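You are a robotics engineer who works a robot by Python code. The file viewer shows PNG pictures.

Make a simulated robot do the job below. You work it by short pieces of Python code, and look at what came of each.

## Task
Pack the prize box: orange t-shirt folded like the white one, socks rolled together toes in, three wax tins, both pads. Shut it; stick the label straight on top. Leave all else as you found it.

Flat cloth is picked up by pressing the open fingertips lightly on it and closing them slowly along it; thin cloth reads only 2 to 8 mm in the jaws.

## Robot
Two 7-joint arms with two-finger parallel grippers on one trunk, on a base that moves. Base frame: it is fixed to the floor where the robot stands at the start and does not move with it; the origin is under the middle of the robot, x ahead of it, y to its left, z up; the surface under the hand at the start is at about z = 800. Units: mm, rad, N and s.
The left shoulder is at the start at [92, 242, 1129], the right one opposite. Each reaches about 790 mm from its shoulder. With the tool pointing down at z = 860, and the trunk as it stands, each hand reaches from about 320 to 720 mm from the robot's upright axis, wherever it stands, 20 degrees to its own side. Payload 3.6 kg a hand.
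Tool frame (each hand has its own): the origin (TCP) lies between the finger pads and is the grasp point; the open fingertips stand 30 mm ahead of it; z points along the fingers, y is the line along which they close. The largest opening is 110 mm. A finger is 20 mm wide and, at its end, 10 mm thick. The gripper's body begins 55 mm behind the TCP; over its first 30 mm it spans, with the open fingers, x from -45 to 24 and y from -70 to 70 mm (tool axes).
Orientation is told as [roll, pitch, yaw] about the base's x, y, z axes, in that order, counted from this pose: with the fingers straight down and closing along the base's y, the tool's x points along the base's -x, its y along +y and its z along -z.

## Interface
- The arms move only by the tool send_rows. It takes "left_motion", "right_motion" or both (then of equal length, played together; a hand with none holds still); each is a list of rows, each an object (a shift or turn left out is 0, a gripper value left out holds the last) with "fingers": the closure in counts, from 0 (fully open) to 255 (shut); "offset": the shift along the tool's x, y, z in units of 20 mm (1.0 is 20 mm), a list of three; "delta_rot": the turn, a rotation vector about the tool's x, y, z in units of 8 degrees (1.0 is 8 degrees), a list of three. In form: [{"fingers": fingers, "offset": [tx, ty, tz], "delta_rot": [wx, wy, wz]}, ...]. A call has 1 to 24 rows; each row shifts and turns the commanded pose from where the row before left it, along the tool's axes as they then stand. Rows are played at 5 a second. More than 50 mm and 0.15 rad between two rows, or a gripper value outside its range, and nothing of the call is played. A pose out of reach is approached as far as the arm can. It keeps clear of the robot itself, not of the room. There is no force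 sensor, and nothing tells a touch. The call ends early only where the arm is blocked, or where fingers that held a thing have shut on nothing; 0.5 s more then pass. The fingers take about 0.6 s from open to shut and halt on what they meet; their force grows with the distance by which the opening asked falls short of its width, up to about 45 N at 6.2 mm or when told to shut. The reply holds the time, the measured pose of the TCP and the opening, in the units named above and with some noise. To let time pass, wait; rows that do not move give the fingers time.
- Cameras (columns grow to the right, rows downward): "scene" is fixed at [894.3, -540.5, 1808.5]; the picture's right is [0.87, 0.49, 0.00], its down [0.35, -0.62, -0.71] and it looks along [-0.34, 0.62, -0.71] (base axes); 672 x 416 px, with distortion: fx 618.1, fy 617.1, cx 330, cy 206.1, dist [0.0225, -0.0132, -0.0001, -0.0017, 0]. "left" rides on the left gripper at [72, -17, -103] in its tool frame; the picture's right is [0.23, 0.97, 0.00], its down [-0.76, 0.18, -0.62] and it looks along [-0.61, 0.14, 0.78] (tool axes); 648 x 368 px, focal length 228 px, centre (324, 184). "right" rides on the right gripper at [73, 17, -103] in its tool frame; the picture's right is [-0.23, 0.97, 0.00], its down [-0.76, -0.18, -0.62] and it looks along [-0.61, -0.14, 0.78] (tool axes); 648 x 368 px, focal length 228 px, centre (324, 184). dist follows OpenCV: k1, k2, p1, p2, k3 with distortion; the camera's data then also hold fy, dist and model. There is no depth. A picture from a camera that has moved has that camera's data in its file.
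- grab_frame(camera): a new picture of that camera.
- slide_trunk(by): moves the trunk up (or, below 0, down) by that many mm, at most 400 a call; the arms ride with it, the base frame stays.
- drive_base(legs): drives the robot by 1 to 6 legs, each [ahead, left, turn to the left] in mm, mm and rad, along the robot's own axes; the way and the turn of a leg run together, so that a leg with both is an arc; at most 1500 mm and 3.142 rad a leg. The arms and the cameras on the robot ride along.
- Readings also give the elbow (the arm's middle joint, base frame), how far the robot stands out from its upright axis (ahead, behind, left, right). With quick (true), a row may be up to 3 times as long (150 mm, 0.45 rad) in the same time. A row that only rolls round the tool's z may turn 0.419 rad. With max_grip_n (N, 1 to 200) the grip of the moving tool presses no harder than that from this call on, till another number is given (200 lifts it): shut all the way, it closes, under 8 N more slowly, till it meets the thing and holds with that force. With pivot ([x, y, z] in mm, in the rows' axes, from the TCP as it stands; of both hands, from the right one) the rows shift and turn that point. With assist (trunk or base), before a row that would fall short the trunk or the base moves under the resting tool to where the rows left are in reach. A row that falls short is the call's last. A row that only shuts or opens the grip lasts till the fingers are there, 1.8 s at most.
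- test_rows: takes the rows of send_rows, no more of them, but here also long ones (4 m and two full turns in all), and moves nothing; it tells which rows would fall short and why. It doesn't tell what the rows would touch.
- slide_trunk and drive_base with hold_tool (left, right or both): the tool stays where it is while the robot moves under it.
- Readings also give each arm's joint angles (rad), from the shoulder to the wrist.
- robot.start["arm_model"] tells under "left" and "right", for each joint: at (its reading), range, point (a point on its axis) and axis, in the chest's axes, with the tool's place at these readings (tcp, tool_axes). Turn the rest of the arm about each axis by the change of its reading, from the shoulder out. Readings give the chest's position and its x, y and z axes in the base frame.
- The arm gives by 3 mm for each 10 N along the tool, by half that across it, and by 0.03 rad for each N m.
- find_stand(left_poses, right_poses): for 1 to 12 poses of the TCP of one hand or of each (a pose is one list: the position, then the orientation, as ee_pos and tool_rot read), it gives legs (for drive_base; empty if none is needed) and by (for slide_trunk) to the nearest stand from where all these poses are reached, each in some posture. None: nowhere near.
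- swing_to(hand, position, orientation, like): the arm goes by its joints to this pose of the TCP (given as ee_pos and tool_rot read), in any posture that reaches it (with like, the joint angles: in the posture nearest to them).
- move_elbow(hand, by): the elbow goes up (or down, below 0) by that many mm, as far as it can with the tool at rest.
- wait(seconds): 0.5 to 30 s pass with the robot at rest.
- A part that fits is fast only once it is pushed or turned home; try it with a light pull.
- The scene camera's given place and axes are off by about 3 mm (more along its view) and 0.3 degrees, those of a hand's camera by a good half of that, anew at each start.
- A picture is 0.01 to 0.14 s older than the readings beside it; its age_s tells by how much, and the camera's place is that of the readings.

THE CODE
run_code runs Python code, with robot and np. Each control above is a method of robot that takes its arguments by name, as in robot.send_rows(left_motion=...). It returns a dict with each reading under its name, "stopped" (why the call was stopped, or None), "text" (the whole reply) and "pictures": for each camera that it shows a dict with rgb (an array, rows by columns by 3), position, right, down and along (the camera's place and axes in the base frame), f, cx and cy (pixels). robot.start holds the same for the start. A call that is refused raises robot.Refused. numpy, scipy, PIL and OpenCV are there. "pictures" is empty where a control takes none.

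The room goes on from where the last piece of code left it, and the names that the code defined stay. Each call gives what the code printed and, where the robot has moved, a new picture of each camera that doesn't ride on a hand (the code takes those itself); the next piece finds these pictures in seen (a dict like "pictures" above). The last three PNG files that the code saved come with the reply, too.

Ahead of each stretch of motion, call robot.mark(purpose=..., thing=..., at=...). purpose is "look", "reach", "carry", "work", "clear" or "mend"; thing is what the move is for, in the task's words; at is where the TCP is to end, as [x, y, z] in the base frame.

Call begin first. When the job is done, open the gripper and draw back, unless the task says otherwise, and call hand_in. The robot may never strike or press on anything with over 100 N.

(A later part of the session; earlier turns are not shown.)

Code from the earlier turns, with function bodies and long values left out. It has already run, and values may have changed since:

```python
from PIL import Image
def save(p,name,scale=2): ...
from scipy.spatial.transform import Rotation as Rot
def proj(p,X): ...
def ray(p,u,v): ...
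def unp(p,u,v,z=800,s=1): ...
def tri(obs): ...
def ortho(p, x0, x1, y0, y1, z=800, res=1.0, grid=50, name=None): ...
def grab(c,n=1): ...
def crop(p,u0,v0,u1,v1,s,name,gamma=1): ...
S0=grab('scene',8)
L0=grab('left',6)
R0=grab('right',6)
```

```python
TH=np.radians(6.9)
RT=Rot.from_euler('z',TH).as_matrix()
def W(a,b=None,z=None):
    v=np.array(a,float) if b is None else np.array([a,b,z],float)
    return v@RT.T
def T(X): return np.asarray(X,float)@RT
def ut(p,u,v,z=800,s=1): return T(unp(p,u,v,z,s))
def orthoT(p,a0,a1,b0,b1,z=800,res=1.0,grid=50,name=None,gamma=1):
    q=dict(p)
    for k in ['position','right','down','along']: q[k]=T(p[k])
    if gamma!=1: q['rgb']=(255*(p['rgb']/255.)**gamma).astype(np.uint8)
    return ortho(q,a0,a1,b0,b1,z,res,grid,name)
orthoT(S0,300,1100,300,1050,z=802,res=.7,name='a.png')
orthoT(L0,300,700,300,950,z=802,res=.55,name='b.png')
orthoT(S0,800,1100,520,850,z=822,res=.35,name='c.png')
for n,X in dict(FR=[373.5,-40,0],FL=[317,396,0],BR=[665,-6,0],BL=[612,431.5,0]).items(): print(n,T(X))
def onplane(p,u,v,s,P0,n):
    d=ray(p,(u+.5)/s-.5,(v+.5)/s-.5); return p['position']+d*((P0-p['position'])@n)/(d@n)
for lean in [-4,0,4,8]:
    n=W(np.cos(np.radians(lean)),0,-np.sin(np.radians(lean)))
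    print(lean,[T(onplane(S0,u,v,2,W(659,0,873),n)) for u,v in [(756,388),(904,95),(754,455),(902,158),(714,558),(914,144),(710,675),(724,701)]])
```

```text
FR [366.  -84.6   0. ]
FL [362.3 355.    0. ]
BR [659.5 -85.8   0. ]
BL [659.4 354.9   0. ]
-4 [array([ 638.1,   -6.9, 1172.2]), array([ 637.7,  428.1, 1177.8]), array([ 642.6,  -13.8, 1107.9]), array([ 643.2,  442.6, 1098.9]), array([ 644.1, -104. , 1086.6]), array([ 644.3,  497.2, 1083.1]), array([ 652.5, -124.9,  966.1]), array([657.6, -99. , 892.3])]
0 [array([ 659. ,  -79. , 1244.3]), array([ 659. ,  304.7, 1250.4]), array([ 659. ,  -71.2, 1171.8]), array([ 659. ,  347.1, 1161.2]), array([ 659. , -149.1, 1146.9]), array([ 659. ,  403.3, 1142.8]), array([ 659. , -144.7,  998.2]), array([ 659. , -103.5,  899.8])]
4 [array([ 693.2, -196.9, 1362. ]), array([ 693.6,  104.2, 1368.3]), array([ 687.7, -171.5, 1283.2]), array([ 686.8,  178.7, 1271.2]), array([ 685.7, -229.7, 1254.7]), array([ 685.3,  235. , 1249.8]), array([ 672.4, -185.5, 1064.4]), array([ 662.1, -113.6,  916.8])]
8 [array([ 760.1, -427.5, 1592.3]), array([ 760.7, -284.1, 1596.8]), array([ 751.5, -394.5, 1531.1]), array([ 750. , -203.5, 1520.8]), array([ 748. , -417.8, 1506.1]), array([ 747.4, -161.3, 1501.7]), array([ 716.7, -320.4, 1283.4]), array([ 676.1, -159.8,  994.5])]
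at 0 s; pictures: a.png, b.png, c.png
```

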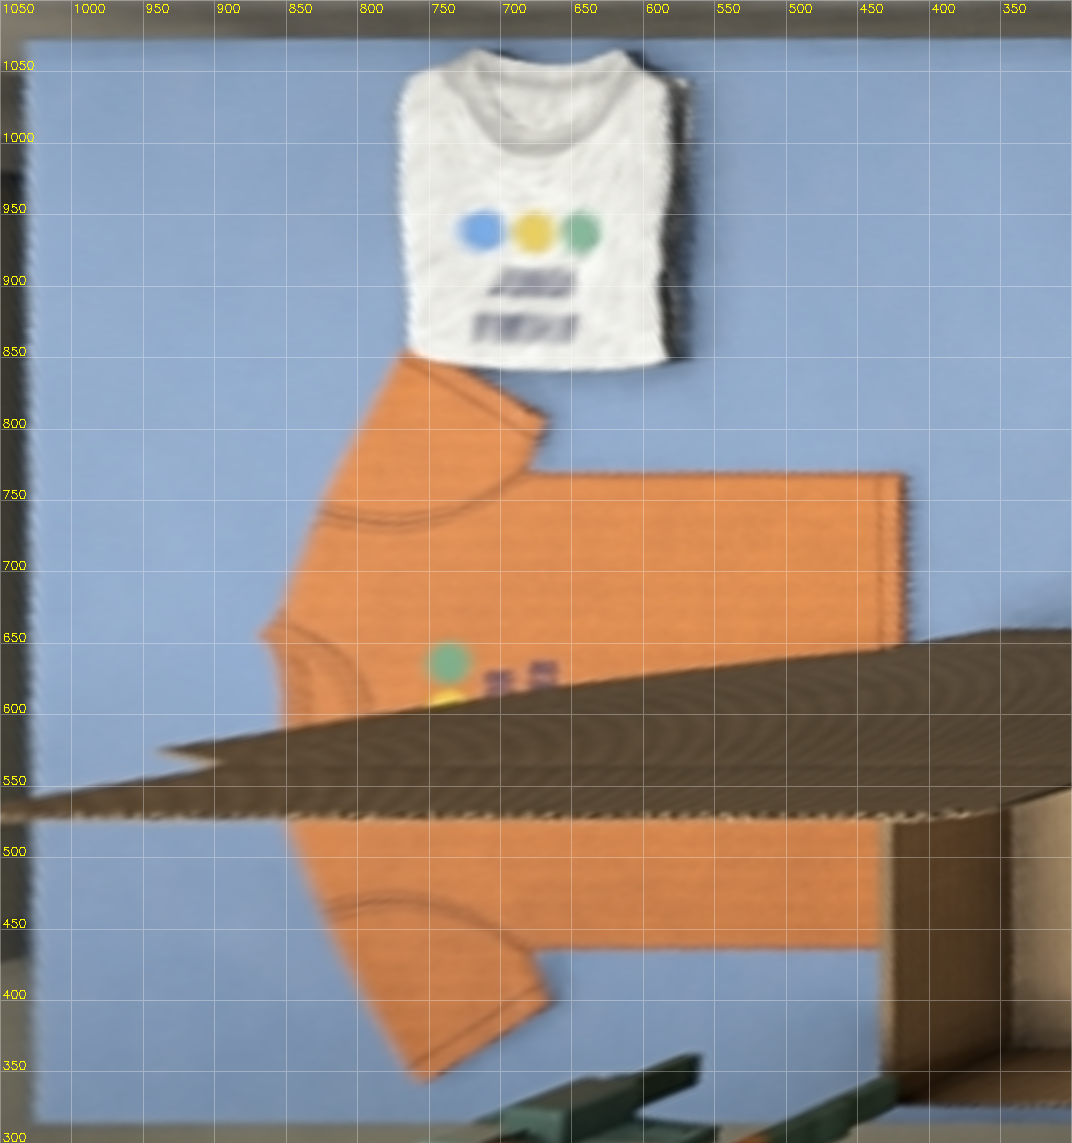

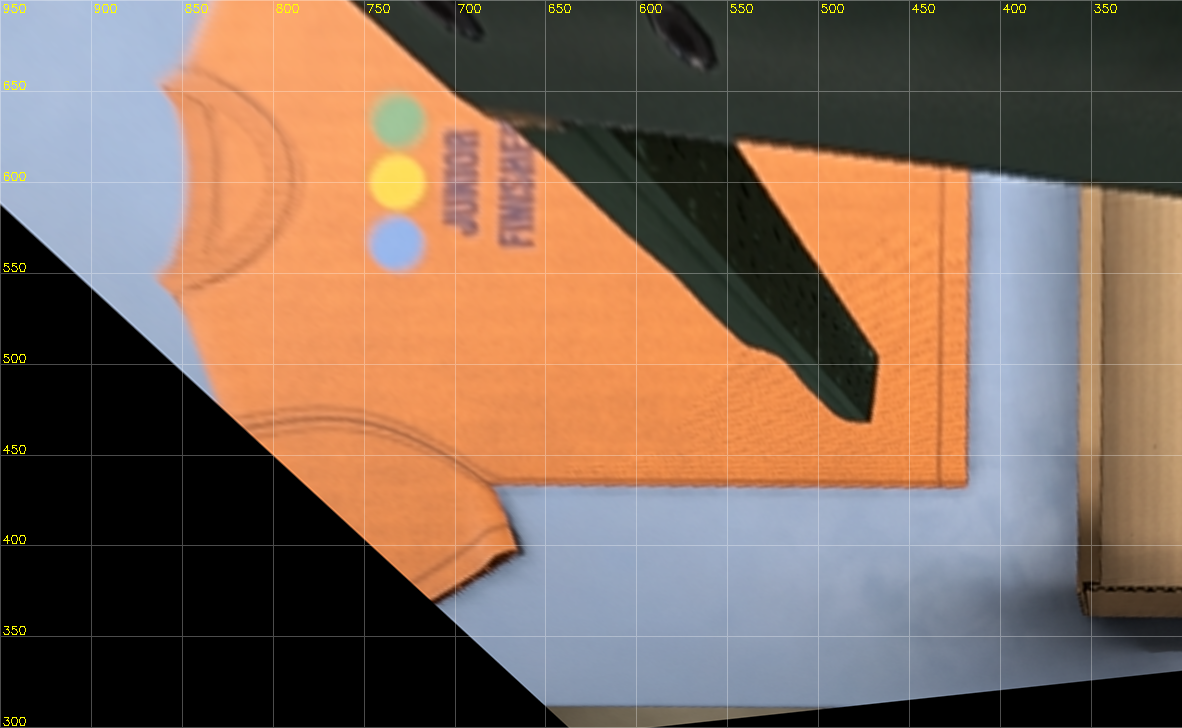

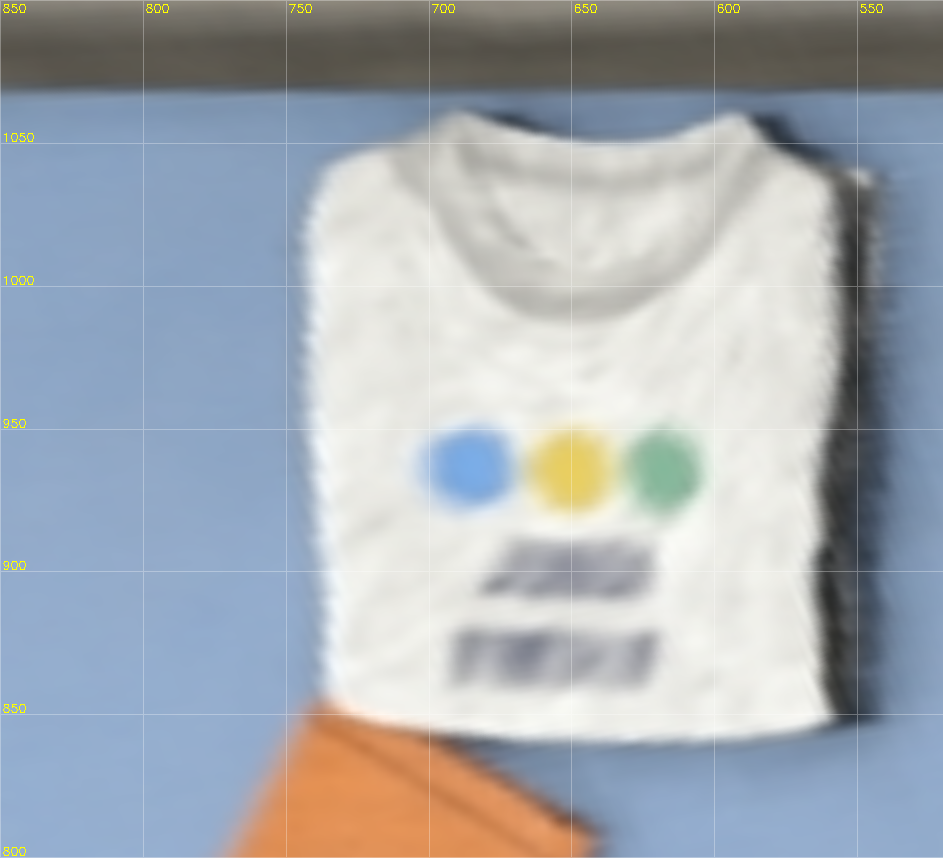

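```python
from scipy.spatial.transform import Slerp
from scipy.optimize import least_squares
from scipy.interpolate import PchipInterpolator, CubicSpline
RD=np.diag([-1.,1,-1])
def R_of(rpy): return Rot.from_euler('xyz',rpy).as_matrix()@RD
def rpy_of(R): return Rot.from_matrix(R@RD.T).as_euler('xyz')
def rv(ax,deg): return Rot.from_rotvec(np.radians(deg)*np.array(ax,float)/np.linalg.norm(ax)).as_matrix()
def RTool(yaw=0,la=0,lb=0):
    # table frame: yaw about vertical, then the wrist leans la deg toward +a and lb deg toward +b
    return RT@rv([1,0,0],-lb)@rv([0,1,0],la)@rv([0,0,1],yaw)@RD
def tcp(tip,R): return W(tip)-30*R[:,2]     # tip in table frame -> TCP in base frame
AM=robot.start['arm_model']
def fk(h,q,chest):
    m=AM[h]; R=np.eye(3); t=np.zeros(3); pts=[]
    for i in range(7):
        p=np.array(m['point'][i]); pts.append(R@p+t)
        Ri=Rot.from_rotvec(np.array(m['axis'][i])/np.linalg.norm(m['axis'][i])*(q[i]-m['at'][i])).as_matrix()
        t=t+R@(p-Ri@p); R=R@Ri
    P=R@np.array(m['tcp'])+t; Rt=R@np.array(m['tool_axes']).T
    c,C=chest
    return c+C@P, C@Rt, np.array([c+C@x for x in pts])
def chest_of(r): return np.array(r['chest position']),np.array(r['chest axes']).T
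def ik(h,pos,R,q0,chest,w=2.):
    lo,hi=np.array(AM[h]['range']).T; q0=np.clip(q0,lo+.02,hi-.02)
    def f(q):
        P,Rt,_=fk(h,q,chest)
        return np.r_[P-pos,200*Rot.from_matrix(Rt@R.T).as_rotvec(),w*(q-q0),w*.5*((q-(lo+hi)/2)/((hi-lo)/2))**5]
    s=least_squares(f,q0,bounds=(lo+.01,hi-.01))
    return s.x,np.linalg.norm(s.fun[:6])
st=robot.start; ch0=chest_of(st)
for h in ['left','right']:
    P_,R_,pts=fk(h,st[h+'_joint angles'],ch0); print(P_,np.round(rpy_of(R_),3).tolist(),pts[3])
def chest_at(a,b,head=TH,ch=ch0):
    Rz=Rot.from_euler('z',head).as_matrix()
    return W(a,b,0)+Rz@(ch[0]-np.array([2.6,.2,0])),Rz@ch[1]
def chk(h,seq,chest,q=None):
    q=np.array(st[h+'_joint angles']) if q is None else q
    for tip,R in seq:
        q,e=ik(h,tcp(tip,R),R,q,chest)
        print(h,tip,'err %.1f'%e,np.round(q,2).tolist(),'elbow',T(fk(h,q,chest)[2][3]))
    return q
ch=chest_at(0,700)
qL=chk('left',[([450,900,900],RTool(-45)),([511,812,800],RTool(-90)),([560,900,970],RTool(-90)),([400,922,805],RTool(-90,-35)),([560,922,800],RTool(-90)),([420,922,960],RTool(-90)),([560,922,810],RTool(-90,35)),([550,750,810],RTool(0))],ch)
qR=chk('right',[([450,550,900],RTool(45)),([511,448,800],RTool(90)),([560,540,970],RTool(90)),([400,558,805],RTool(90,-35)),([560,558,800],RTool(90)),([420,558,960],RTool(90)),([560,558,810],RTool(90,35)),([410,750,810],RTool(0,-25))],ch)
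```

```text
[356.7 401.2 958.5] [0.001, 0.006, -0.003] [ 112.4  547.3 1195.1]
[ 350.2  -15.2 1021.3] [0.007, -0.002, 0.0] [ 392.8 -301.9 1191. ]
left [450, 900, 900] err 0.0 [-0.74, 2.51, 0.74, 2.04, 2.21, -1.17, 0.64] elbow [ 314.7 1108.7 1268. ]
left [511, 812, 800] err 51.6 [-1.14, 2.56, 0.97, 1.85, 1.9, -1.07, -0.08] elbow [ 359.  1094.  1174.5]
left [560, 900, 970] err 0.1 [-0.96, 2.56, 1.15, 1.51, 2.43, -1.69, -0.23] elbow [ 346.2 1091.9 1226.1]
left [400, 922, 805] err 9.4 [-1.14, 2.38, 0.58, 2.5, 0.75, -1.46, 0.99] elbow [ 325.1 1145.5 1158.6]
left [560, 922, 800] err 13.1 [-1.14, 2.56, 0.87, 1.55, 2.11, -1.14, -0.43] elbow [ 358.5 1095.6 1172. ]
left [420, 922, 960] err 0.0 [-0.6, 2.35, 0.82, 2.16, 2.34, -1.41, -0.08] elbow [ 270.2 1149.6 1277.6]
left [560, 922, 810] err 89.8 [-1.14, 2.56, 0.86, 1.34, 2.68, -1.53, -0.6] elbow [ 358.5 1095.6 1171.9]
left [550, 750, 810] err 100.8 [-1.14, 2.56, 1.03, 1.83, 1.88, -0.98, 1.46] elbow [ 359.2 1093.2 1176.2]
right [450, 550, 900] err 4.2 [2.34, 0.51, -2.3, 2.02, -1.59, 1.18, -2.99] elbow [ 338.1  326.  1265.8]
right [511, 448, 800] err 94.2 [2.13, 0.59, -2.56, 2.05, -2.39, 0.86, -2.99] elbow [ 347.7  296.6 1200.9]
right [560, 540, 970] err 120.5 [2.58, 0.32, -2.56, 2.07, -1.92, 0.7, -2.99] elbow [ 314.2  375.7 1330.7]
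right [400, 558, 805] err 17.5 [2.17, 0.14, -2.56, 2.43, -2.85, 1.36, -2.51] elbow [ 385.2  431.3 1227.8]
right [560, 558, 800] err 83.3 [2.15, 0.26, -2.56, 1.83, -2.09, 0.67, -2.99] elbow [ 381.8  392.7 1219.5]
right [420, 558, 960] err 72.8 [2.78, 0.24, -2.56, 2.39, -1.69, 0.63, -2.99] elbow [ 274.2  399.5 1374.8]
right [560, 558, 810] err 191.9 [2.15, 0.27, -2.56, 1.83, -1.82, 0.58, -2.99] elbow [ 382.   390.9 1217.6]
right [410, 750, 810] err 0.1 [2.0, -0.15, -2.15, 1.93, -2.37, 1.37, -1.29] elbow [ 389.3  529.7 1182.6]
at 0 s; pictures: none, as the robot has not moved
```

```python
def pose_of(r,h): return np.array(r[h+'_ee_pos'],float),R_of(r[h+'_tool_rot'])
def rows_from(p,R,seq):
    rows=[]
    for P_,R_,f in seq:
        row={'offset':(R.T@(P_-p)/20).tolist(),'delta_rot':(Rot.from_matrix(R.T@R_).as_rotvec()/np.radians(8)).tolist()}
        if f is not None: row['fingers']=int(round(f))
        rows.append(row); p,R=P_,R_
    return rows
def virt(r,h,a,b,head=TH):
    x,y,hd=r['robot x, y, heading']; Rz=Rot.from_euler('z',head-hd).as_matrix()
    p,R=pose_of(r,h); return W(a,b,0)+Rz@(p-np.array([x,y,0])),Rz@R
def vtest(r,stand,**seqs):
    kw={}
    for h,s in seqs.items():
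        p,R=virt(r,h,*stand) if stand else pose_of(r,h)
        kw[h+'_motion']=rows_from(p,R,[(tcp(t,R_),R_,None) for t,R_ in s])
    o=robot.test_rows(**kw); print(o['text']); return o
sl=[([450,900,900],RTool(-45)),([511,812,800],RTool(-90)),([560,900,970],RTool(-90)),([400,922,805],RTool(-90,-35)),([560,922,800],RTool(-90)),([420,922,960],RTool(-90)),([560,922,810],RTool(-90,35)),([550,750,810],RTool(0))]
sr=[([450,550,900],RTool(45)),([511,448,800],RTool(90)),([560,540,970],RTool(90)),([400,558,805],RTool(90,-35)),([560,558,800],RTool(90)),([420,558,960],RTool(90)),([560,558,810],RTool(90,35)),([410,750,810],RTool(0,-25))]
o=vtest(st,(0,700),left=sl); print(o.keys())
vtest(st,(0,700),right=sr)
sr2=[(t,R@rv([0,0,1],180)) for t,R in sr[1:7]]
vtest(st,(0,700),right=[([450,550,900],RTool(-45))]+sr2);
```

```text
left hand would fall short: row 4, 7 (row 4: joint 4 at its end (1 is at the shoulder); short by 20.0 mm and 0.052 rad; another posture of the arm reaches the last pose; with assist the robot looks for a place from which the rows are in reach)
dict_keys(['stopped', 'text', 'left hand would fall short', 'pictures'])
right hand would fall short: row 2, 3, 4, 5, 6, 7, 8 (row 2: joint 7 at its end (1 is at the shoulder); short by 156.0 mm and 0.803 rad; another posture of the arm reaches the last pose; with assist the robot looks for a place from which the rows are in reach)
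right hand would fall short: row 4, 7 (row 4: joint 3, 5 at its end (1 is at the shoulder); short by 24.0 mm and 0.07 rad; the last pose is in reach with the trunk moved by -150.0 mm; with assist the robot looks for a place from which the rows are in reach)
at 0 s; pictures: scene
```

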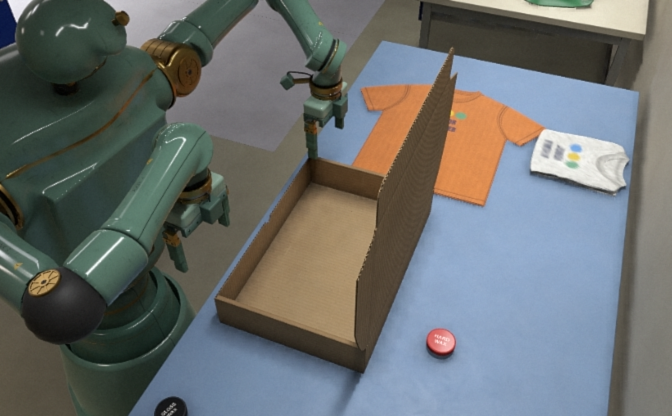

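```python
def trial(stand,a1,t1,t2,db=110):
    out={}
    for h,b0 in [('left',812),('right',448)]:
        s=[([450,b0+60,900],RTool(-45)),([511,b0,800],RTool(-90)),([a1+165,b0+db*.7,975],RTool(-90)),([a1,b0+db,805],RTool(-90,-t1)),([a1+160,b0+db,800],RTool(-90)),([a1+30,b0+db,960],RTool(-90)),([a1+160,b0+db,810],RTool(-90,t2))]
        p,R=virt(st,h,*stand)
        o=robot.test_rows(**{h+'_motion':rows_from(p,R,[(tcp(t,R_),R_,None) for t,R_ in s])})
        print(stand,a1,t1,t2,o['text'][:150])
trial((0,700),410,20,20)
trial((0,700),420,25,15)
trial((0,720),410,20,20)
trial((0,680),410,20,20,80)
def P6(t,R): return list(tcp(t,R))+list(rpy_of(R))
for t1,t2 in [(20,20),(30,30)]:
    a1=410
    ps={h:[P6(t,R) for t,R in [([511,b0,800],RTool(-90)),([a1+165,b0+80,975],RTool(-90)),([a1,b0+110,805],RTool(-90,-t1)),([a1+30,b0+110,960],RTool(-90)),([a1+160,b0+110,810],RTool(-90,t2))]] for h,b0 in [('left',812),('right',448)]}
    print(robot.find_stand(left_poses=ps['left'],right_poses=ps['right'])['text'])
```

```text
(0, 700) 410 20 20 every row is in reach
(0, 700) 410 20 20 every row is in reach
(0, 700) 420 25 15 every row is in reach
(0, 700) 420 25 15 every row is in reach
(0, 720) 410 20 20 every row is in reach
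(0, 720) 410 20 20 every row is in reach
(0, 680) 410 20 20 every row is in reach
(0, 680) 410 20 20 every row is in reach
legs: [[0.0, 600.0, 0.0], [0.0, 0.0, 0.262]]
by: 0.0
legs: None
by: None
at 0 s; pictures: scene
```

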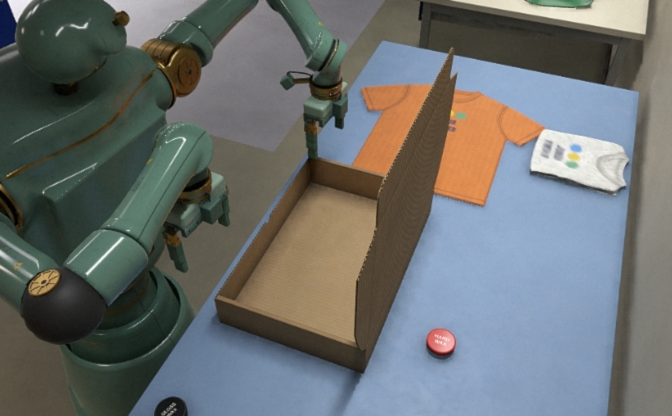

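```python
last=st
def leg_to(a,b,head=TH):
    x,y,hd=last['robot x, y, heading']; D=Rot.from_euler('z',-hd).as_matrix()@(W(a,b,0)-np.array([x,y,0])); th=head-hd
    k=1 if abs(th)<1e-6 else (th/2)/np.sin(th/2)
    v=k*Rot.from_euler('z',-th/2).as_matrix()@D
    return [float(v[0]),float(v[1]),float(th)]
def show(r=None):
    r=r or last
    print('stopped:',r['stopped'],'t',r['time'])
    for h in ['left','right']:
        p,R=pose_of(r,h); print(h,'tipT',T(p+30*R[:,2]),'zT',np.round(T(R[:,2]),3).tolist(),'yT',np.round(T(R[:,1]),2).tolist(),'w',r[h+'_width'],'q',np.round(r[h+'_joint angles'],2).tolist(),'elb',T(r[h+'_elbow']))
    x,y,hd=r['robot x, y, heading']; print('base',T([x,y,0])[:2],round(np.degrees(hd-TH),2),'chest',T(r['chest position']),r['trunk travel left (down, up)'])
robot.mark(purpose='reach',thing='orange t-shirt',at=tcp([511,812,800],RTool(-90)).tolist())
last=robot.drive_base(legs=[leg_to(0,690)]); print(last['text']); show()
L1=grab('left',3); R1=grab('right',3); S1=grab('scene',3)
save(L1,'a.png'); save(R1,'b.png'); orthoT(R1,300,1000,300,1050,z=802,res=.7,name='c.png');
```

```text
time: 4.9
left_ee_pos: [227.4, 1132.1, 958.3]
left_tool_rot: [0.0, 0.007, 0.11]
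left_width: 110.2
left_joint angles: [0.323, 1.791, -0.178, 2.253, 2.222, -1.677, 1.141]
left_elbow: [-31.8, 1250.0, 1194.9]
right_ee_pos: [267.9, 717.6, 1021.3]
right_tool_rot: [0.005, -0.002, 0.112]
right_width: 110.2
right_joint angles: [1.965, 0.286, -1.464, 2.089, -1.979, 1.97, -1.969]
right_elbow: [342.0, 438.1, 1191.0]
trunk travel left (down, up): [-246.0, 517.0]
robot x, y, heading: [-83.2, 694.2, 0.11]
stands out: [460.0, 280.0, 620.0, 360.0]
chest position: [-10.5, 701.4, 1132.9]
chest axes: [[0.9736, 0.11, -0.2003], [-0.1122, 0.9937, 0.0004], [0.199, 0.0221, 0.9797]]
stopped: None t 4.9
left tipT [ 361.5 1096.6  928.3] zT [-0.007, 0.0, -1.0] yT [0.01, 1.0, 0.0] w 110.2 q [0.32, 1.79, -0.18, 2.25, 2.22, -1.68, 1.14] elb [ 118.6 1244.8 1194.9]
right tipT [352.2 680.4 991.3] zT [0.002, 0.005, -1.0] yT [0.01, 1.0, 0.0] w 110.2 q [1.96, 0.29, -1.46, 2.09, -1.98, 1.97, -1.97] elb [ 392.2  393.8 1191. ]
base [  0.8 699.2] -0.6 chest [  73.8  697.6 1132.9] [-246.0, 517.0]
at 5 s; pictures: scene, a.png, b.png, c.png
```

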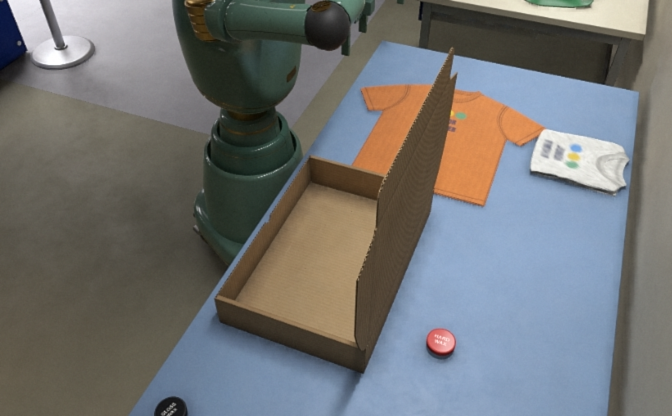

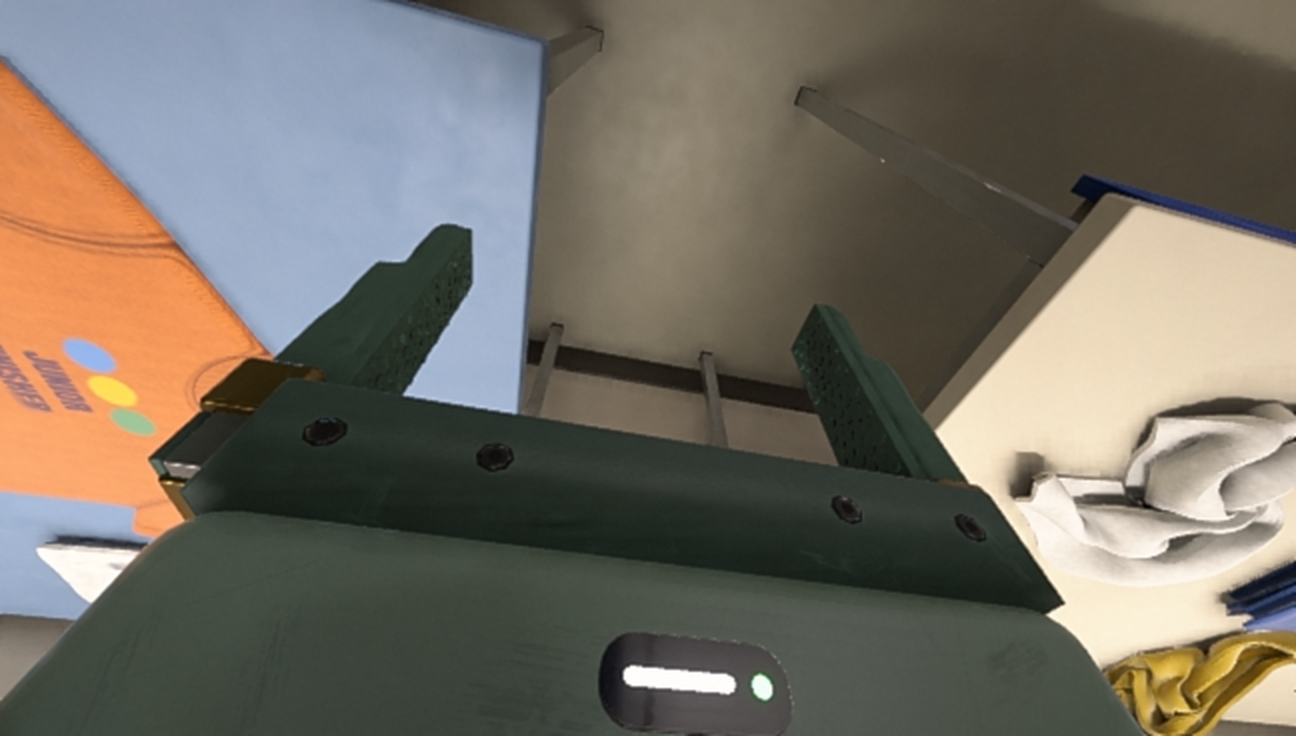

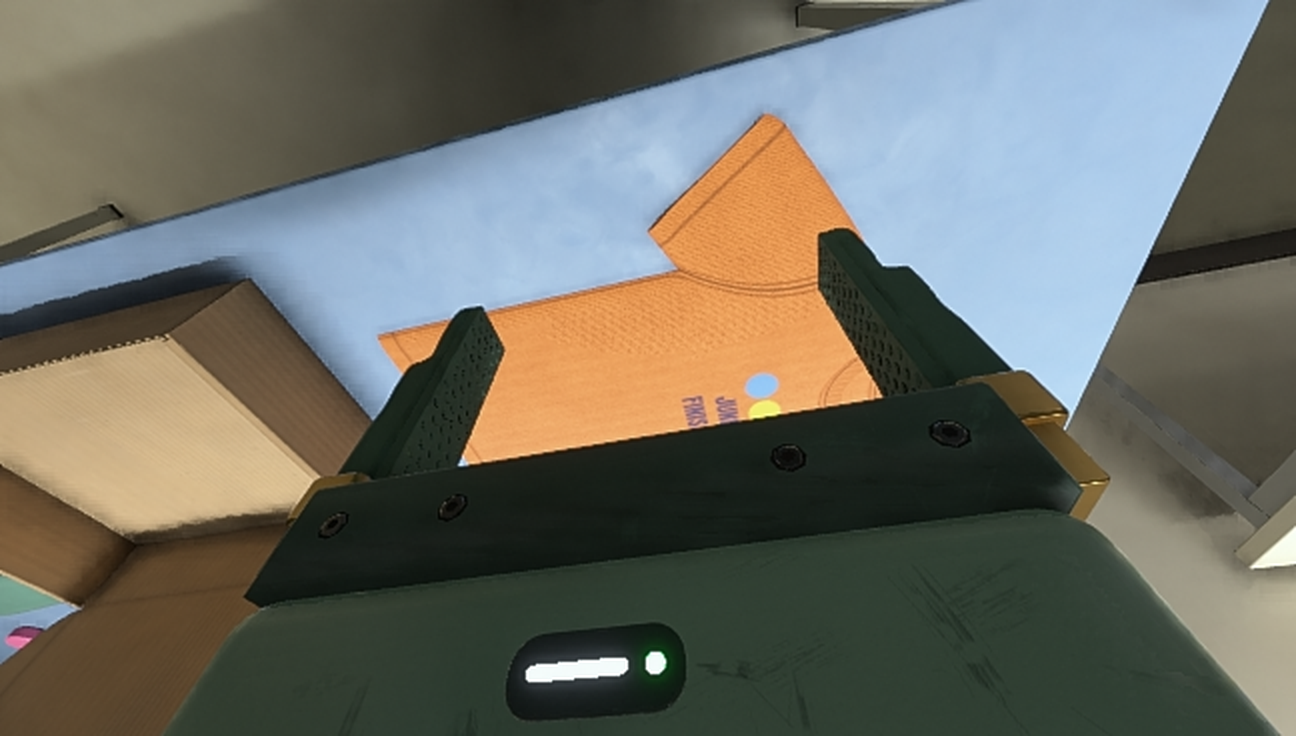

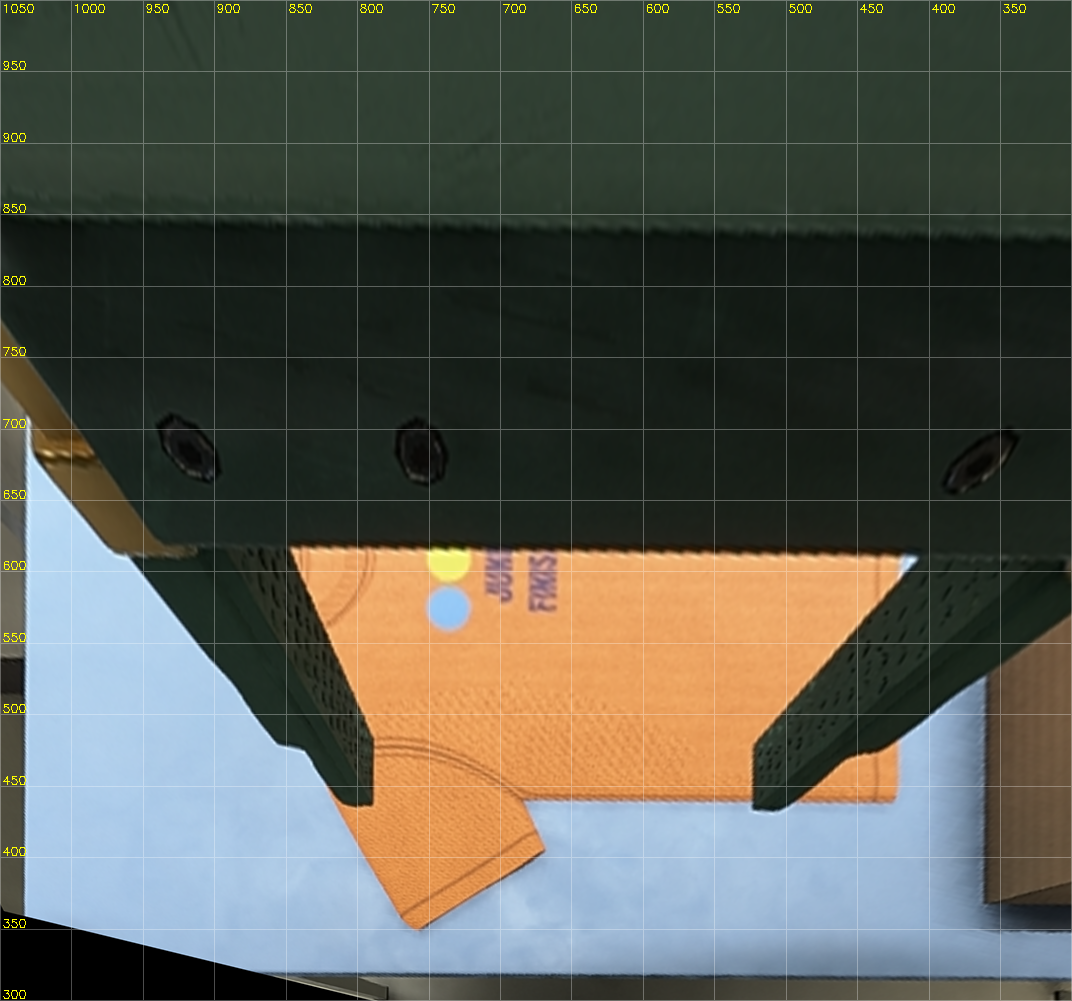

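```python
from scipy.interpolate import CubicHermiteSpline
HS=['left','right']
cmd={}; fing={'left':0,'right':0}
def sync(hs=HS):
    for h in hs: cmd[h]=pose_of(last,h)
sync()
def cnt(w): return int(np.clip(round(255*(1-w/110.)),0,255))
def tipT(h,c=True):
    p,R=cmd[h] if c else pose_of(last,h); return T(p+30*R[:,2])
def plan(keys,v=40,w=.125,n=None):
    """keys: {hand:[(tipT,R,width or None),...]} -> {hand:[(tcp,R,f)]}; one flowing path through the keys"""
    K={}
    for h,ks in keys.items():
        P_=[tipT(h)]; Rs=[cmd[h][1]]; F=[fing[h]]
        for k in ks:
            P_.append(P_[-1] if k[0] is None else np.array(k[0],float)); Rs.append(Rs[-1] if k[1] is None else k[1])
            F.append(cnt(k[2]) if len(k)>2 and k[2] is not None else F[-1])
        K[h]=(np.array(P_),Rs,np.array(F,float))
    m=len(next(iter(K.values()))[0])-1
    vs=np.broadcast_to(v,(m,))
    d=np.zeros(m)
    for h,(P_,Rs,F) in K.items():
        for i in range(m):
            d[i]=max(d[i],np.linalg.norm(P_[i+1]-P_[i])/vs[i],Rot.from_matrix(Rs[i].T@Rs[i+1]).magnitude()/w,abs(F[i+1]-F[i])/70,.5)
    d[0]+=min(1.,d[0]*.5); d[-1]+=min(1.,d[-1]*.5)
    N=n or int(np.ceil(d.sum()))
    while True:
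        tk=np.r_[0,np.cumsum(d)]/d.sum()*N; ts=np.arange(1,N+1); out={}; ok=True
        for h,(P_,Rs,F) in K.items():
            def herm(Y):
                if m==1:
                    e=min(1.5,N/3); tt=ts.astype(float)
                    s=np.where(tt<e,tt**2/(2*e),np.where(tt>N-e,N-e-(N-tt)**2/(2*e),tt-e/2))/(N-e)
                    return Y[0]+np.multiply.outer(s,Y[1]-Y[0])
                dy=PchipInterpolator(tk,Y).derivative()(tk); dy[0]*=.4; dy[-1]*=.3
                return CubicHermiteSpline(tk,Y,dy)(np.minimum(ts,tk[-1]))
            ang=np.r_[0,np.cumsum([Rot.from_matrix(Rs[i].T@Rs[i+1]).magnitude()+1e-6 for i in range(m)])]
            Rr=Slerp(ang,Rot.from_matrix(np.array(Rs)))(np.clip(herm(ang),0,ang[-1])).as_matrix()
            Pp=herm(P_); Ff=np.interp(ts,tk,F)
            seq=[(tcp(Pp[i],Rr[i]),Rr[i],Ff[i]) for i in range(N)]
            for r in rows_from(*cmd[h],seq):
                if np.linalg.norm(r['offset'])*20>49.5 or np.linalg.norm(r['delta_rot'])*np.radians(8)>.149: ok=False
            out[h]=seq
        if ok: return out
        N+=1
def test(pl):
    kw={}
    for h,s in pl.items():
        idx=sorted(set(np.linspace(0,len(s)-1,min(24,len(s))).round().astype(int)))
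        kw[h+'_motion']=rows_from(*cmd[h],[s[i] for i in idx])
    o=robot.test_rows(**kw); return o['text']
def play(pl,quiet=False,**opt):
    global last
    N=len(next(iter(pl.values()))); k=int(np.ceil(N/24)); bs=np.linspace(0,N,k+1).round().astype(int)
    for i0,i1 in zip(bs[:-1],bs[1:]):
        kw={h+'_motion':rows_from(*cmd[h],s[i0:i1]) for h,s in pl.items()}
        last=robot.send_rows(**kw,**opt)
        for h,s in pl.items():
            cmd[h]=(s[i1-1][0],s[i1-1][1])
            if s[i1-1][2] is not None: fing[h]=int(round(s[i1-1][2]))
        if last['stopped']:
            print('STOPPED',last['text']); sync(list(pl)); return False
    if not quiet:
        print('rows',N); show(); err()
    return True
def err():
    for h in HS:
        p,R=pose_of(last,h); print(' err',h,tipT(h,False)-tipT(h),np.round(T(Rot.from_matrix(R@cmd[h][1].T).as_rotvec()),3).tolist())
def go(keys,v=40,w=.125,n=None,mark=None,check=True,quiet=False,**opt):
    pl=plan(keys,v,w,n)
    if check:
        t=test(pl)
        if 'every row is in reach' not in t: print('NOT RUN:',t); return False
    if mark:
        h=mark[2] if len(mark)>2 else next(iter(pl)); robot.mark(purpose=mark[0],thing=mark[1],at=[round(float(x),1) for x in pl[h][-1][0]])
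    return play(pl,quiet=quiet,**opt)
go({'left':[([505,830,860],RTool(-84),52),([511,812,815],RTool(-90),50)],
    'right':[([508,465,870],RTool(-84),52),([516,452,815],RTool(-90),50)]},v=[40,25],mark=('reach','orange t-shirt'))
L1=grab('left',3); R1=grab('right',3); S1=grab('scene',3)
save(L1,'a.png'); save(R1,'b.png'); crop(S1,300,0,560,230,4,'c.png')
```

```text
NOT RUN: left hand would fall short: row 12, 13, 14, 15, 16 (row 12: joint 1, 2 at its end (1 is at the shoulder); short by 7.0 mm and 0.017 rad; another posture of the arm reaches the last pose; with assist the robot looks for a place from which the rows are in reach)
at 5 s; pictures: scene, a.png, b.png, c.png
```

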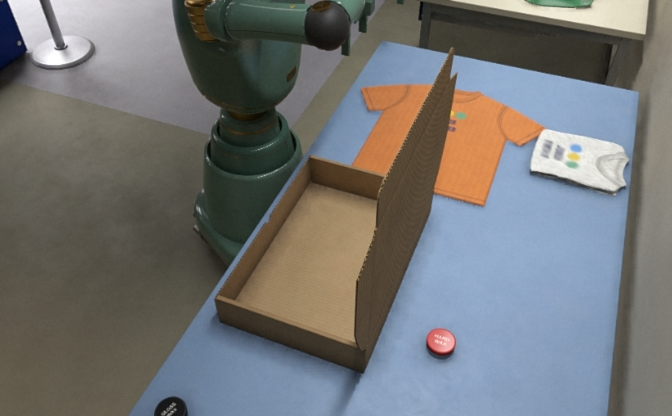

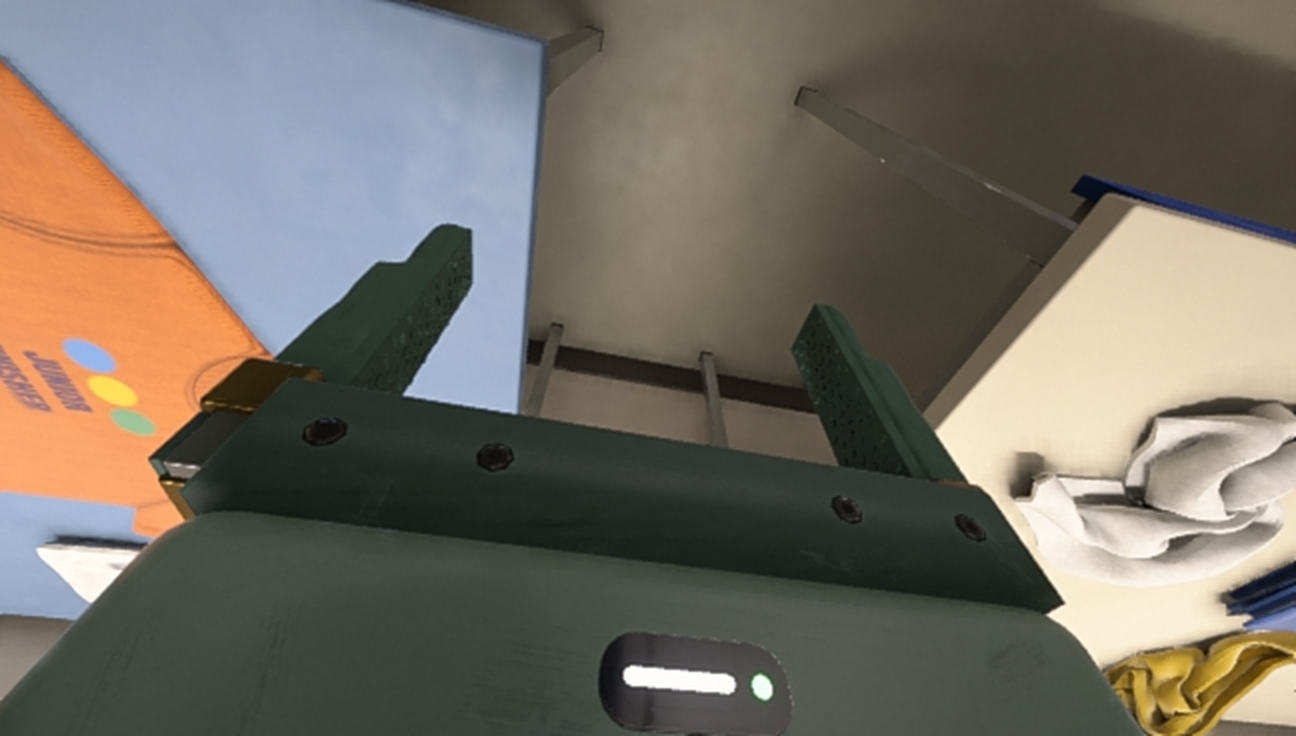

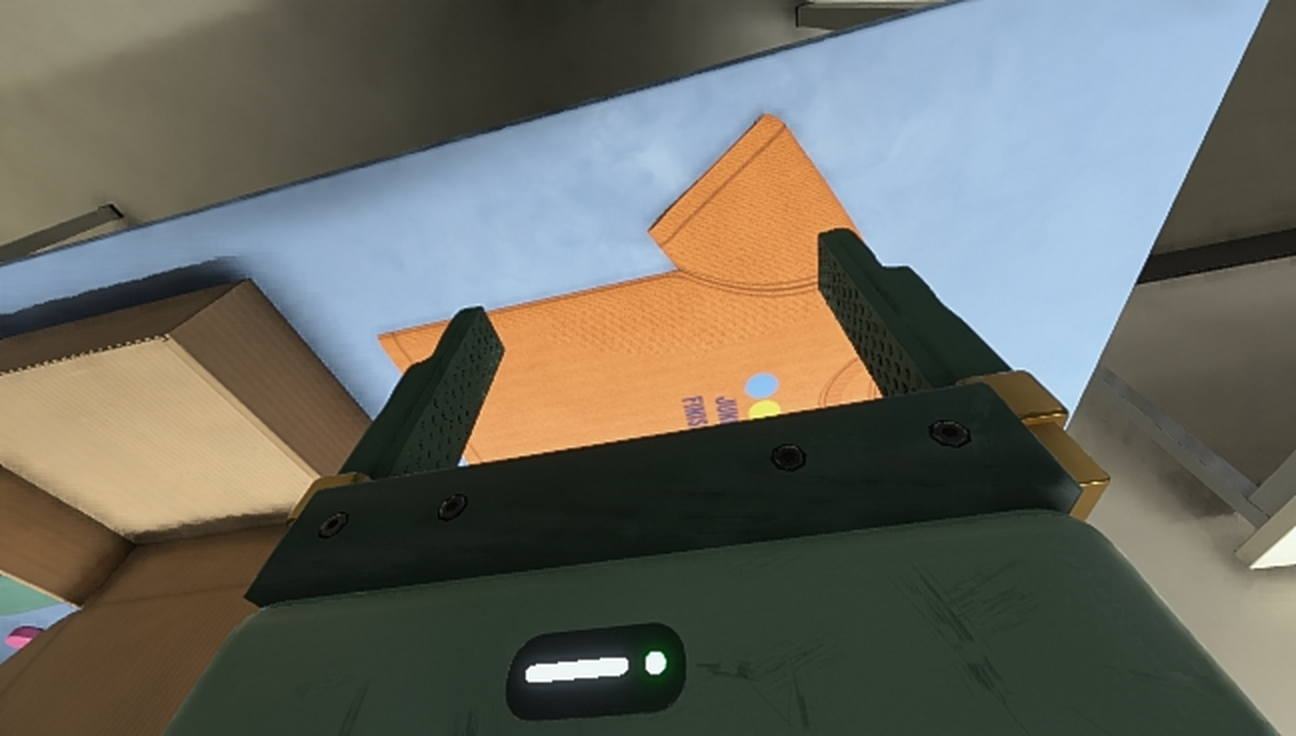

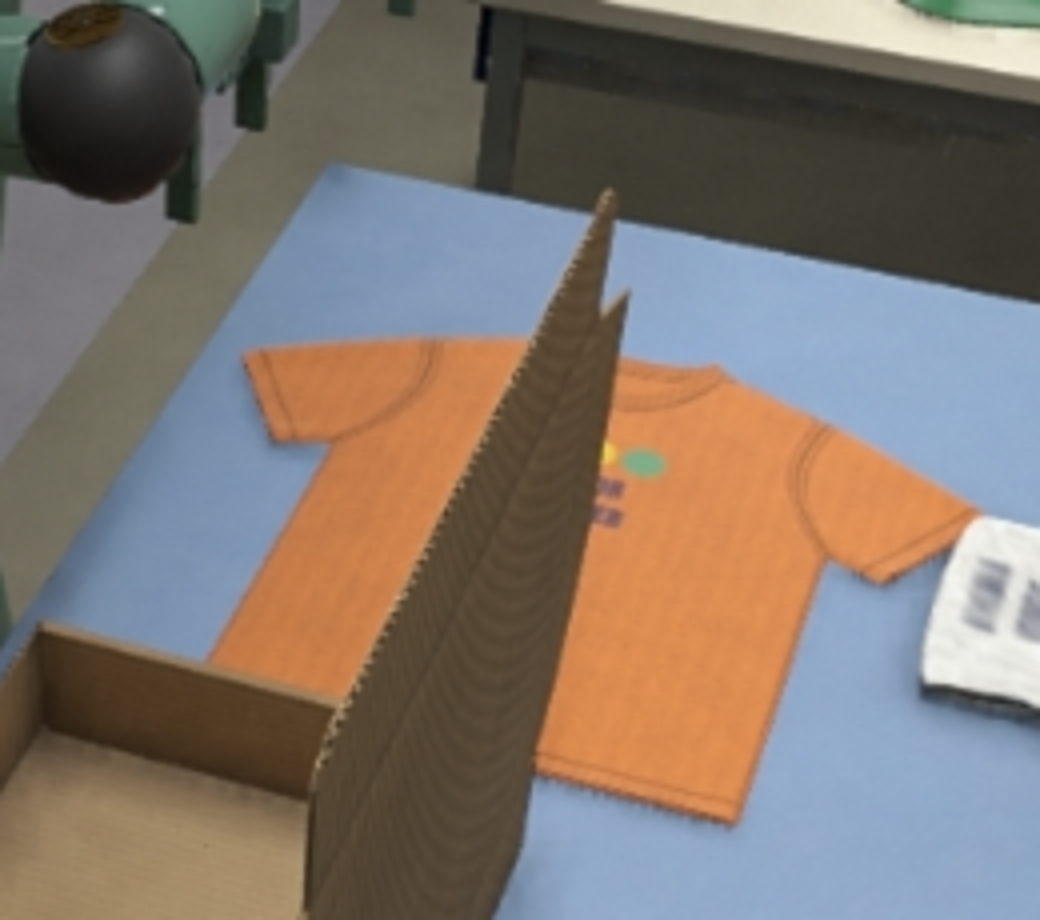

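```python
def future(b0,db=80,a1=410):
    return [([511,b0,797],RTool(-90)),([a1+165,b0+db*.7,975],RTool(-90)),([a1,b0+db,805],RTool(-90,-20)),([a1+160,b0+db,800],RTool(-90)),([a1+30,b0+db,960],RTool(-90)),([a1+160,b0+db,810],RTool(-90,20))]
def test2(pl,fut):
    kw={}
    for h,s in pl.items():
        idx=sorted(set(np.linspace(0,len(s)-1,min(24-len(fut[h]),len(s))).round().astype(int)))
        kw[h+'_motion']=rows_from(*cmd[h],[s[i] for i in idx]+[(tcp(t,R),R,None) for t,R in fut[h]])
    return robot.test_rows(**kw)['text']
for mid in [([450,900,900],-45),([400,950,860],-30),([420,1000,850],-30),([380,950,880],-45),([450,900,850],-45),([400,1000,870],-45)]:
    pl=plan({'left':[(mid[0],RTool(mid[1]),80),([511,812,815],RTool(-90),50)]},v=35)
    print(mid,len(pl['left']),test2(pl,{'left':future(812)})[:160])
```

```text
([450, 900, 900], -45) 15 left hand would fall short: row 12, 13, 14, 15, 16, 17, 19, 21 (row 12: joint 1, 2 at its end (1 is at the shoulder); short by 14.0 mm and 0.07 rad; another pos
([400, 950, 860], -30) 16 left hand would fall short: row 13, 14, 15, 16, 17, 18, 20, 22 (row 13: joint 1, 2 at its end (1 is at the shoulder); short by 20.0 mm and 0.105 rad; another po
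([420, 1000, 850], -30) 15 left hand would fall short: row 12, 13, 14, 15, 16, 17, 19, 21 (row 12: joint 1, 2 at its end (1 is at the shoulder); short by 9.0 mm and 0.035 rad; another pos
([380, 950, 880], -45) 15 left hand would fall short: row 13, 14, 15, 16, 17, 19, 21 (row 13: joint 1, 2 at its end (1 is at the shoulder); short by 16.0 mm and 0.052 rad; another postur
([450, 900, 850], -45) 15 left hand would fall short: row 11, 12, 13, 14, 15, 16, 17, 19, 21 (row 11: joint 1, 2 at its end (1 is at the shoulder); short by 4.0 mm and 0.017 rad; another
([400, 1000, 870], -45) 15 left hand would fall short: row 13, 14, 15, 16, 17, 19, 21 (row 13: joint 1, 2 at its end (1 is at the shoulder); short by 8.0 mm and 0.017 rad; another posture
at 5 s; pictures: scene
```

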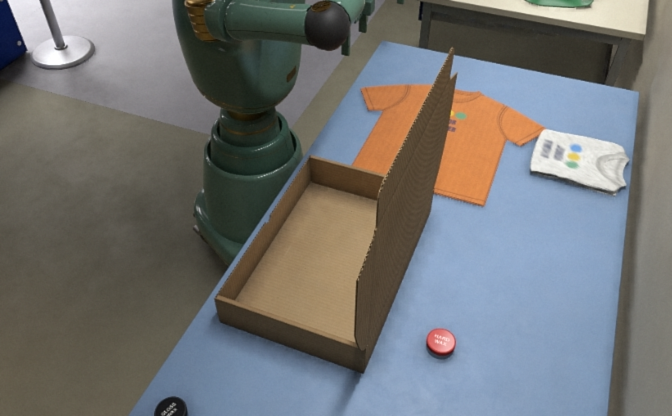

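```python
rng=np.random.default_rng(0)
def margin(h,q):
    lo,hi=np.array(AM[h]['range']).T; return np.minimum(q-lo,hi-q)
def sols(h,tip,R,chest,n=30):
    lo,hi=np.array(AM[h]['range']).T; out=[]
    for i in range(n):
        q=lo+(hi-lo)*rng.uniform(.1,.9,7)
        for k in range(3): q,e=ik(h,tcp(tip,R),R,q,chest,w=1.)
        if e<.5: out.append(q)
    return out
ch=chest_of(last)
import time; t0=time.time()
for yaw in [-90,90]:
    print('yaw',yaw)
    ss=sols('left',[505,820,870],RTool(yaw),ch,16)
    for q in sorted(ss,key=lambda q:-margin('left',q).min()): print(np.round(q,2).tolist(),round(margin('left',q).min(),2),T(fk('left',q,ch)[2][3]))
print(time.time()-t0)
```

```text
yaw -90
[1.68, 0.56, -1.58, 1.75, 2.07, -1.86, 0.22] 0.76 [ 374.5 1078.  1103.5]
[1.56, 0.55, -1.42, 1.75, 2.07, -2.01, 0.28] 0.76 [ 371.3 1076.4 1075.7]
[1.46, 0.53, -1.28, 1.75, -2.57, 2.16, 1.99] 0.29 [ 367.3 1071.5 1049.1]
[1.22, 0.43, -0.96, 1.75, 2.17, -2.6, 0.57] 0.27 [ 354.1 1045.7  989.3]
yaw 90
[1.87, 0.54, -1.83, 1.75, -2.01, 1.62, -0.85] 0.74 [ 377.4 1072.9 1150. ]
[2.04, 0.48, -2.05, 1.75, -1.79, 1.4, -0.78] 0.51 [ 377.4 1058.8 1192.7]
[1.56, 0.55, -1.42, 1.75, -2.41, 2.01, -1.05] 0.45 [ 371.1 1076.3 1074.5]
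[1.28, 0.47, -1.05, 1.75, 2.12, -2.45, -2.65] 0.35 [ 358.5 1055.3 1006.3]
[2.28, 0.31, -2.4, 1.75, 2.32, -1.06, 2.93] 0.07 [ 370.8 1014.6 1257. ]
[2.24, 0.35, -2.35, 1.75, 2.29, -1.11, 2.97] 0.03 [ 372.4 1023.  1248. ]
2.3406825065612793
at 5 s; pictures: none, as the robot has not moved
```

```python
q0=np.array(last['left_joint angles']); q1=np.array([1.68,0.56,-1.58,1.75,2.07,-1.86,0.22])
zs=[]
for s in np.linspace(0,1,9):
    P_,R_,pts=fk('left',q0+(q1-q0)*s,ch); tp=T(P_+30*R_[:,2]); zs.append(tp[2]); print(tp,T(pts[3]))
if min(zs)>830:
    R_=RTool(-90); robot.mark(purpose='reach',thing='orange t-shirt',at=tcp([511,812,800],R_).tolist())
    last=robot.swing_to(hand='left',position=tcp([505,820,870],R_).tolist(),orientation=rpy_of(R_).tolist(),like=q1.tolist())
    show(); cmd['left']=(tcp([505,820,870],R_),R_); err()
```

```text
[ 360.7 1096.7  928.6] [ 118.  1244.3 1195.6]
[ 373.1 1085.5  904.6] [ 120.4 1250.7 1147.5]
[ 390.6 1059.3  881.5] [ 138.5 1248.1 1103.1]
[ 411.4 1021.   863.3] [ 169.9 1236.8 1067.5]
[432.9 975.2 852.3] [ 211.1 1217.4 1044.7]
[452.6 927.3 848.4] [ 257.1 1190.6 1037. ]
[470.1 882.9 850.3] [ 302.9 1157.6 1045.2]
[486.9 846.8 856.8] [ 343.5 1119.6 1068.2]
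[506.3 822.1 868.4] [ 374.6 1077.8 1103.4]
stopped: None t 7.7
left tipT [505.6 820.5 869.5] zT [-0.0, 0.003, -1.0] yT [1.0, 0.0, -0.0] w 110.2 q [1.69, 0.56, -1.59, 1.75, 2.08, -1.85, 0.22] elb [ 375.3 1077.5 1104.8]
right tipT [352.3 680.9 990.9] zT [0.002, 0.005, -1.0] yT [0.01, 1.0, 0.0] w 110.2 q [1.97, 0.29, -1.46, 2.09, -1.98, 1.97, -1.97] elb [ 392.2  393.8 1191. ]
base [  0.8 699.2] -0.6 chest [  74.5  698.6 1132.3] [-246.0, 517.0]
 err left [ 0.6  0.5 -0.5] [0.003, 0.0, 0.0]
 err right [ 0.1  0.5 -0.4] [0.0, 0.0, 0.0]
at 8 s; pictures: scene
```

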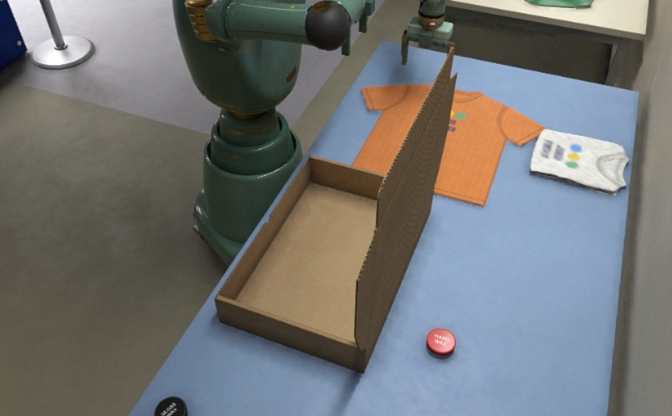

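```python
L1=grab('left',3); orthoT(L1,300,900,400,950,z=802,res=.6,name='a.png')
keys={'left':[([510,813,828],RTool(-90),54),([511,812,815],RTool(-90),50)],
    'right':[([508,465,870],RTool(-84),54),([516,452,815],RTool(-90),50)]}
pl=plan(keys,v=[40,25]); t=test2(pl,{'left':future(812),'right':future(452)}); print(t)
if 'every row' in t:
    go(keys,v=[40,25],mark=('reach','orange t-shirt','right'))
    L2=grab('left',3); R2=grab('right',3)
    save(L2,'b.png'); save(R2,'c.png')
```

```text
every row is in reach
rows 16
stopped: None t 11.9
left tipT [511.4 812.  814.7] zT [-0.001, -0.0, -1.0] yT [1.0, 0.0, -0.0] w 50.0 q [1.57, 0.52, -1.6, 1.68, 1.93, -1.77, 0.16] elb [ 375.6 1065.5 1070. ]
right tipT [515.6 451.8 814.5] zT [0.003, -0.002, -1.0] yT [1.0, 0.0, 0.0] w 50.0 q [1.54, 0.83, -1.55, 1.74, -2.29, 1.74, -1.2] elb [ 316.6  244.5 1076. ]
base [  0.8 699.2] -0.6 chest [  74.4  698.4 1132.3] [-246.0, 517.0]
 err left [ 0.4  0.  -0.3] [-0.0, 0.001, 0.0]
 err right [-0.4 -0.2 -0.5] [-0.002, -0.003, 0.001]
at 12 s; pictures: scene, a.png, b.png, c.png
```

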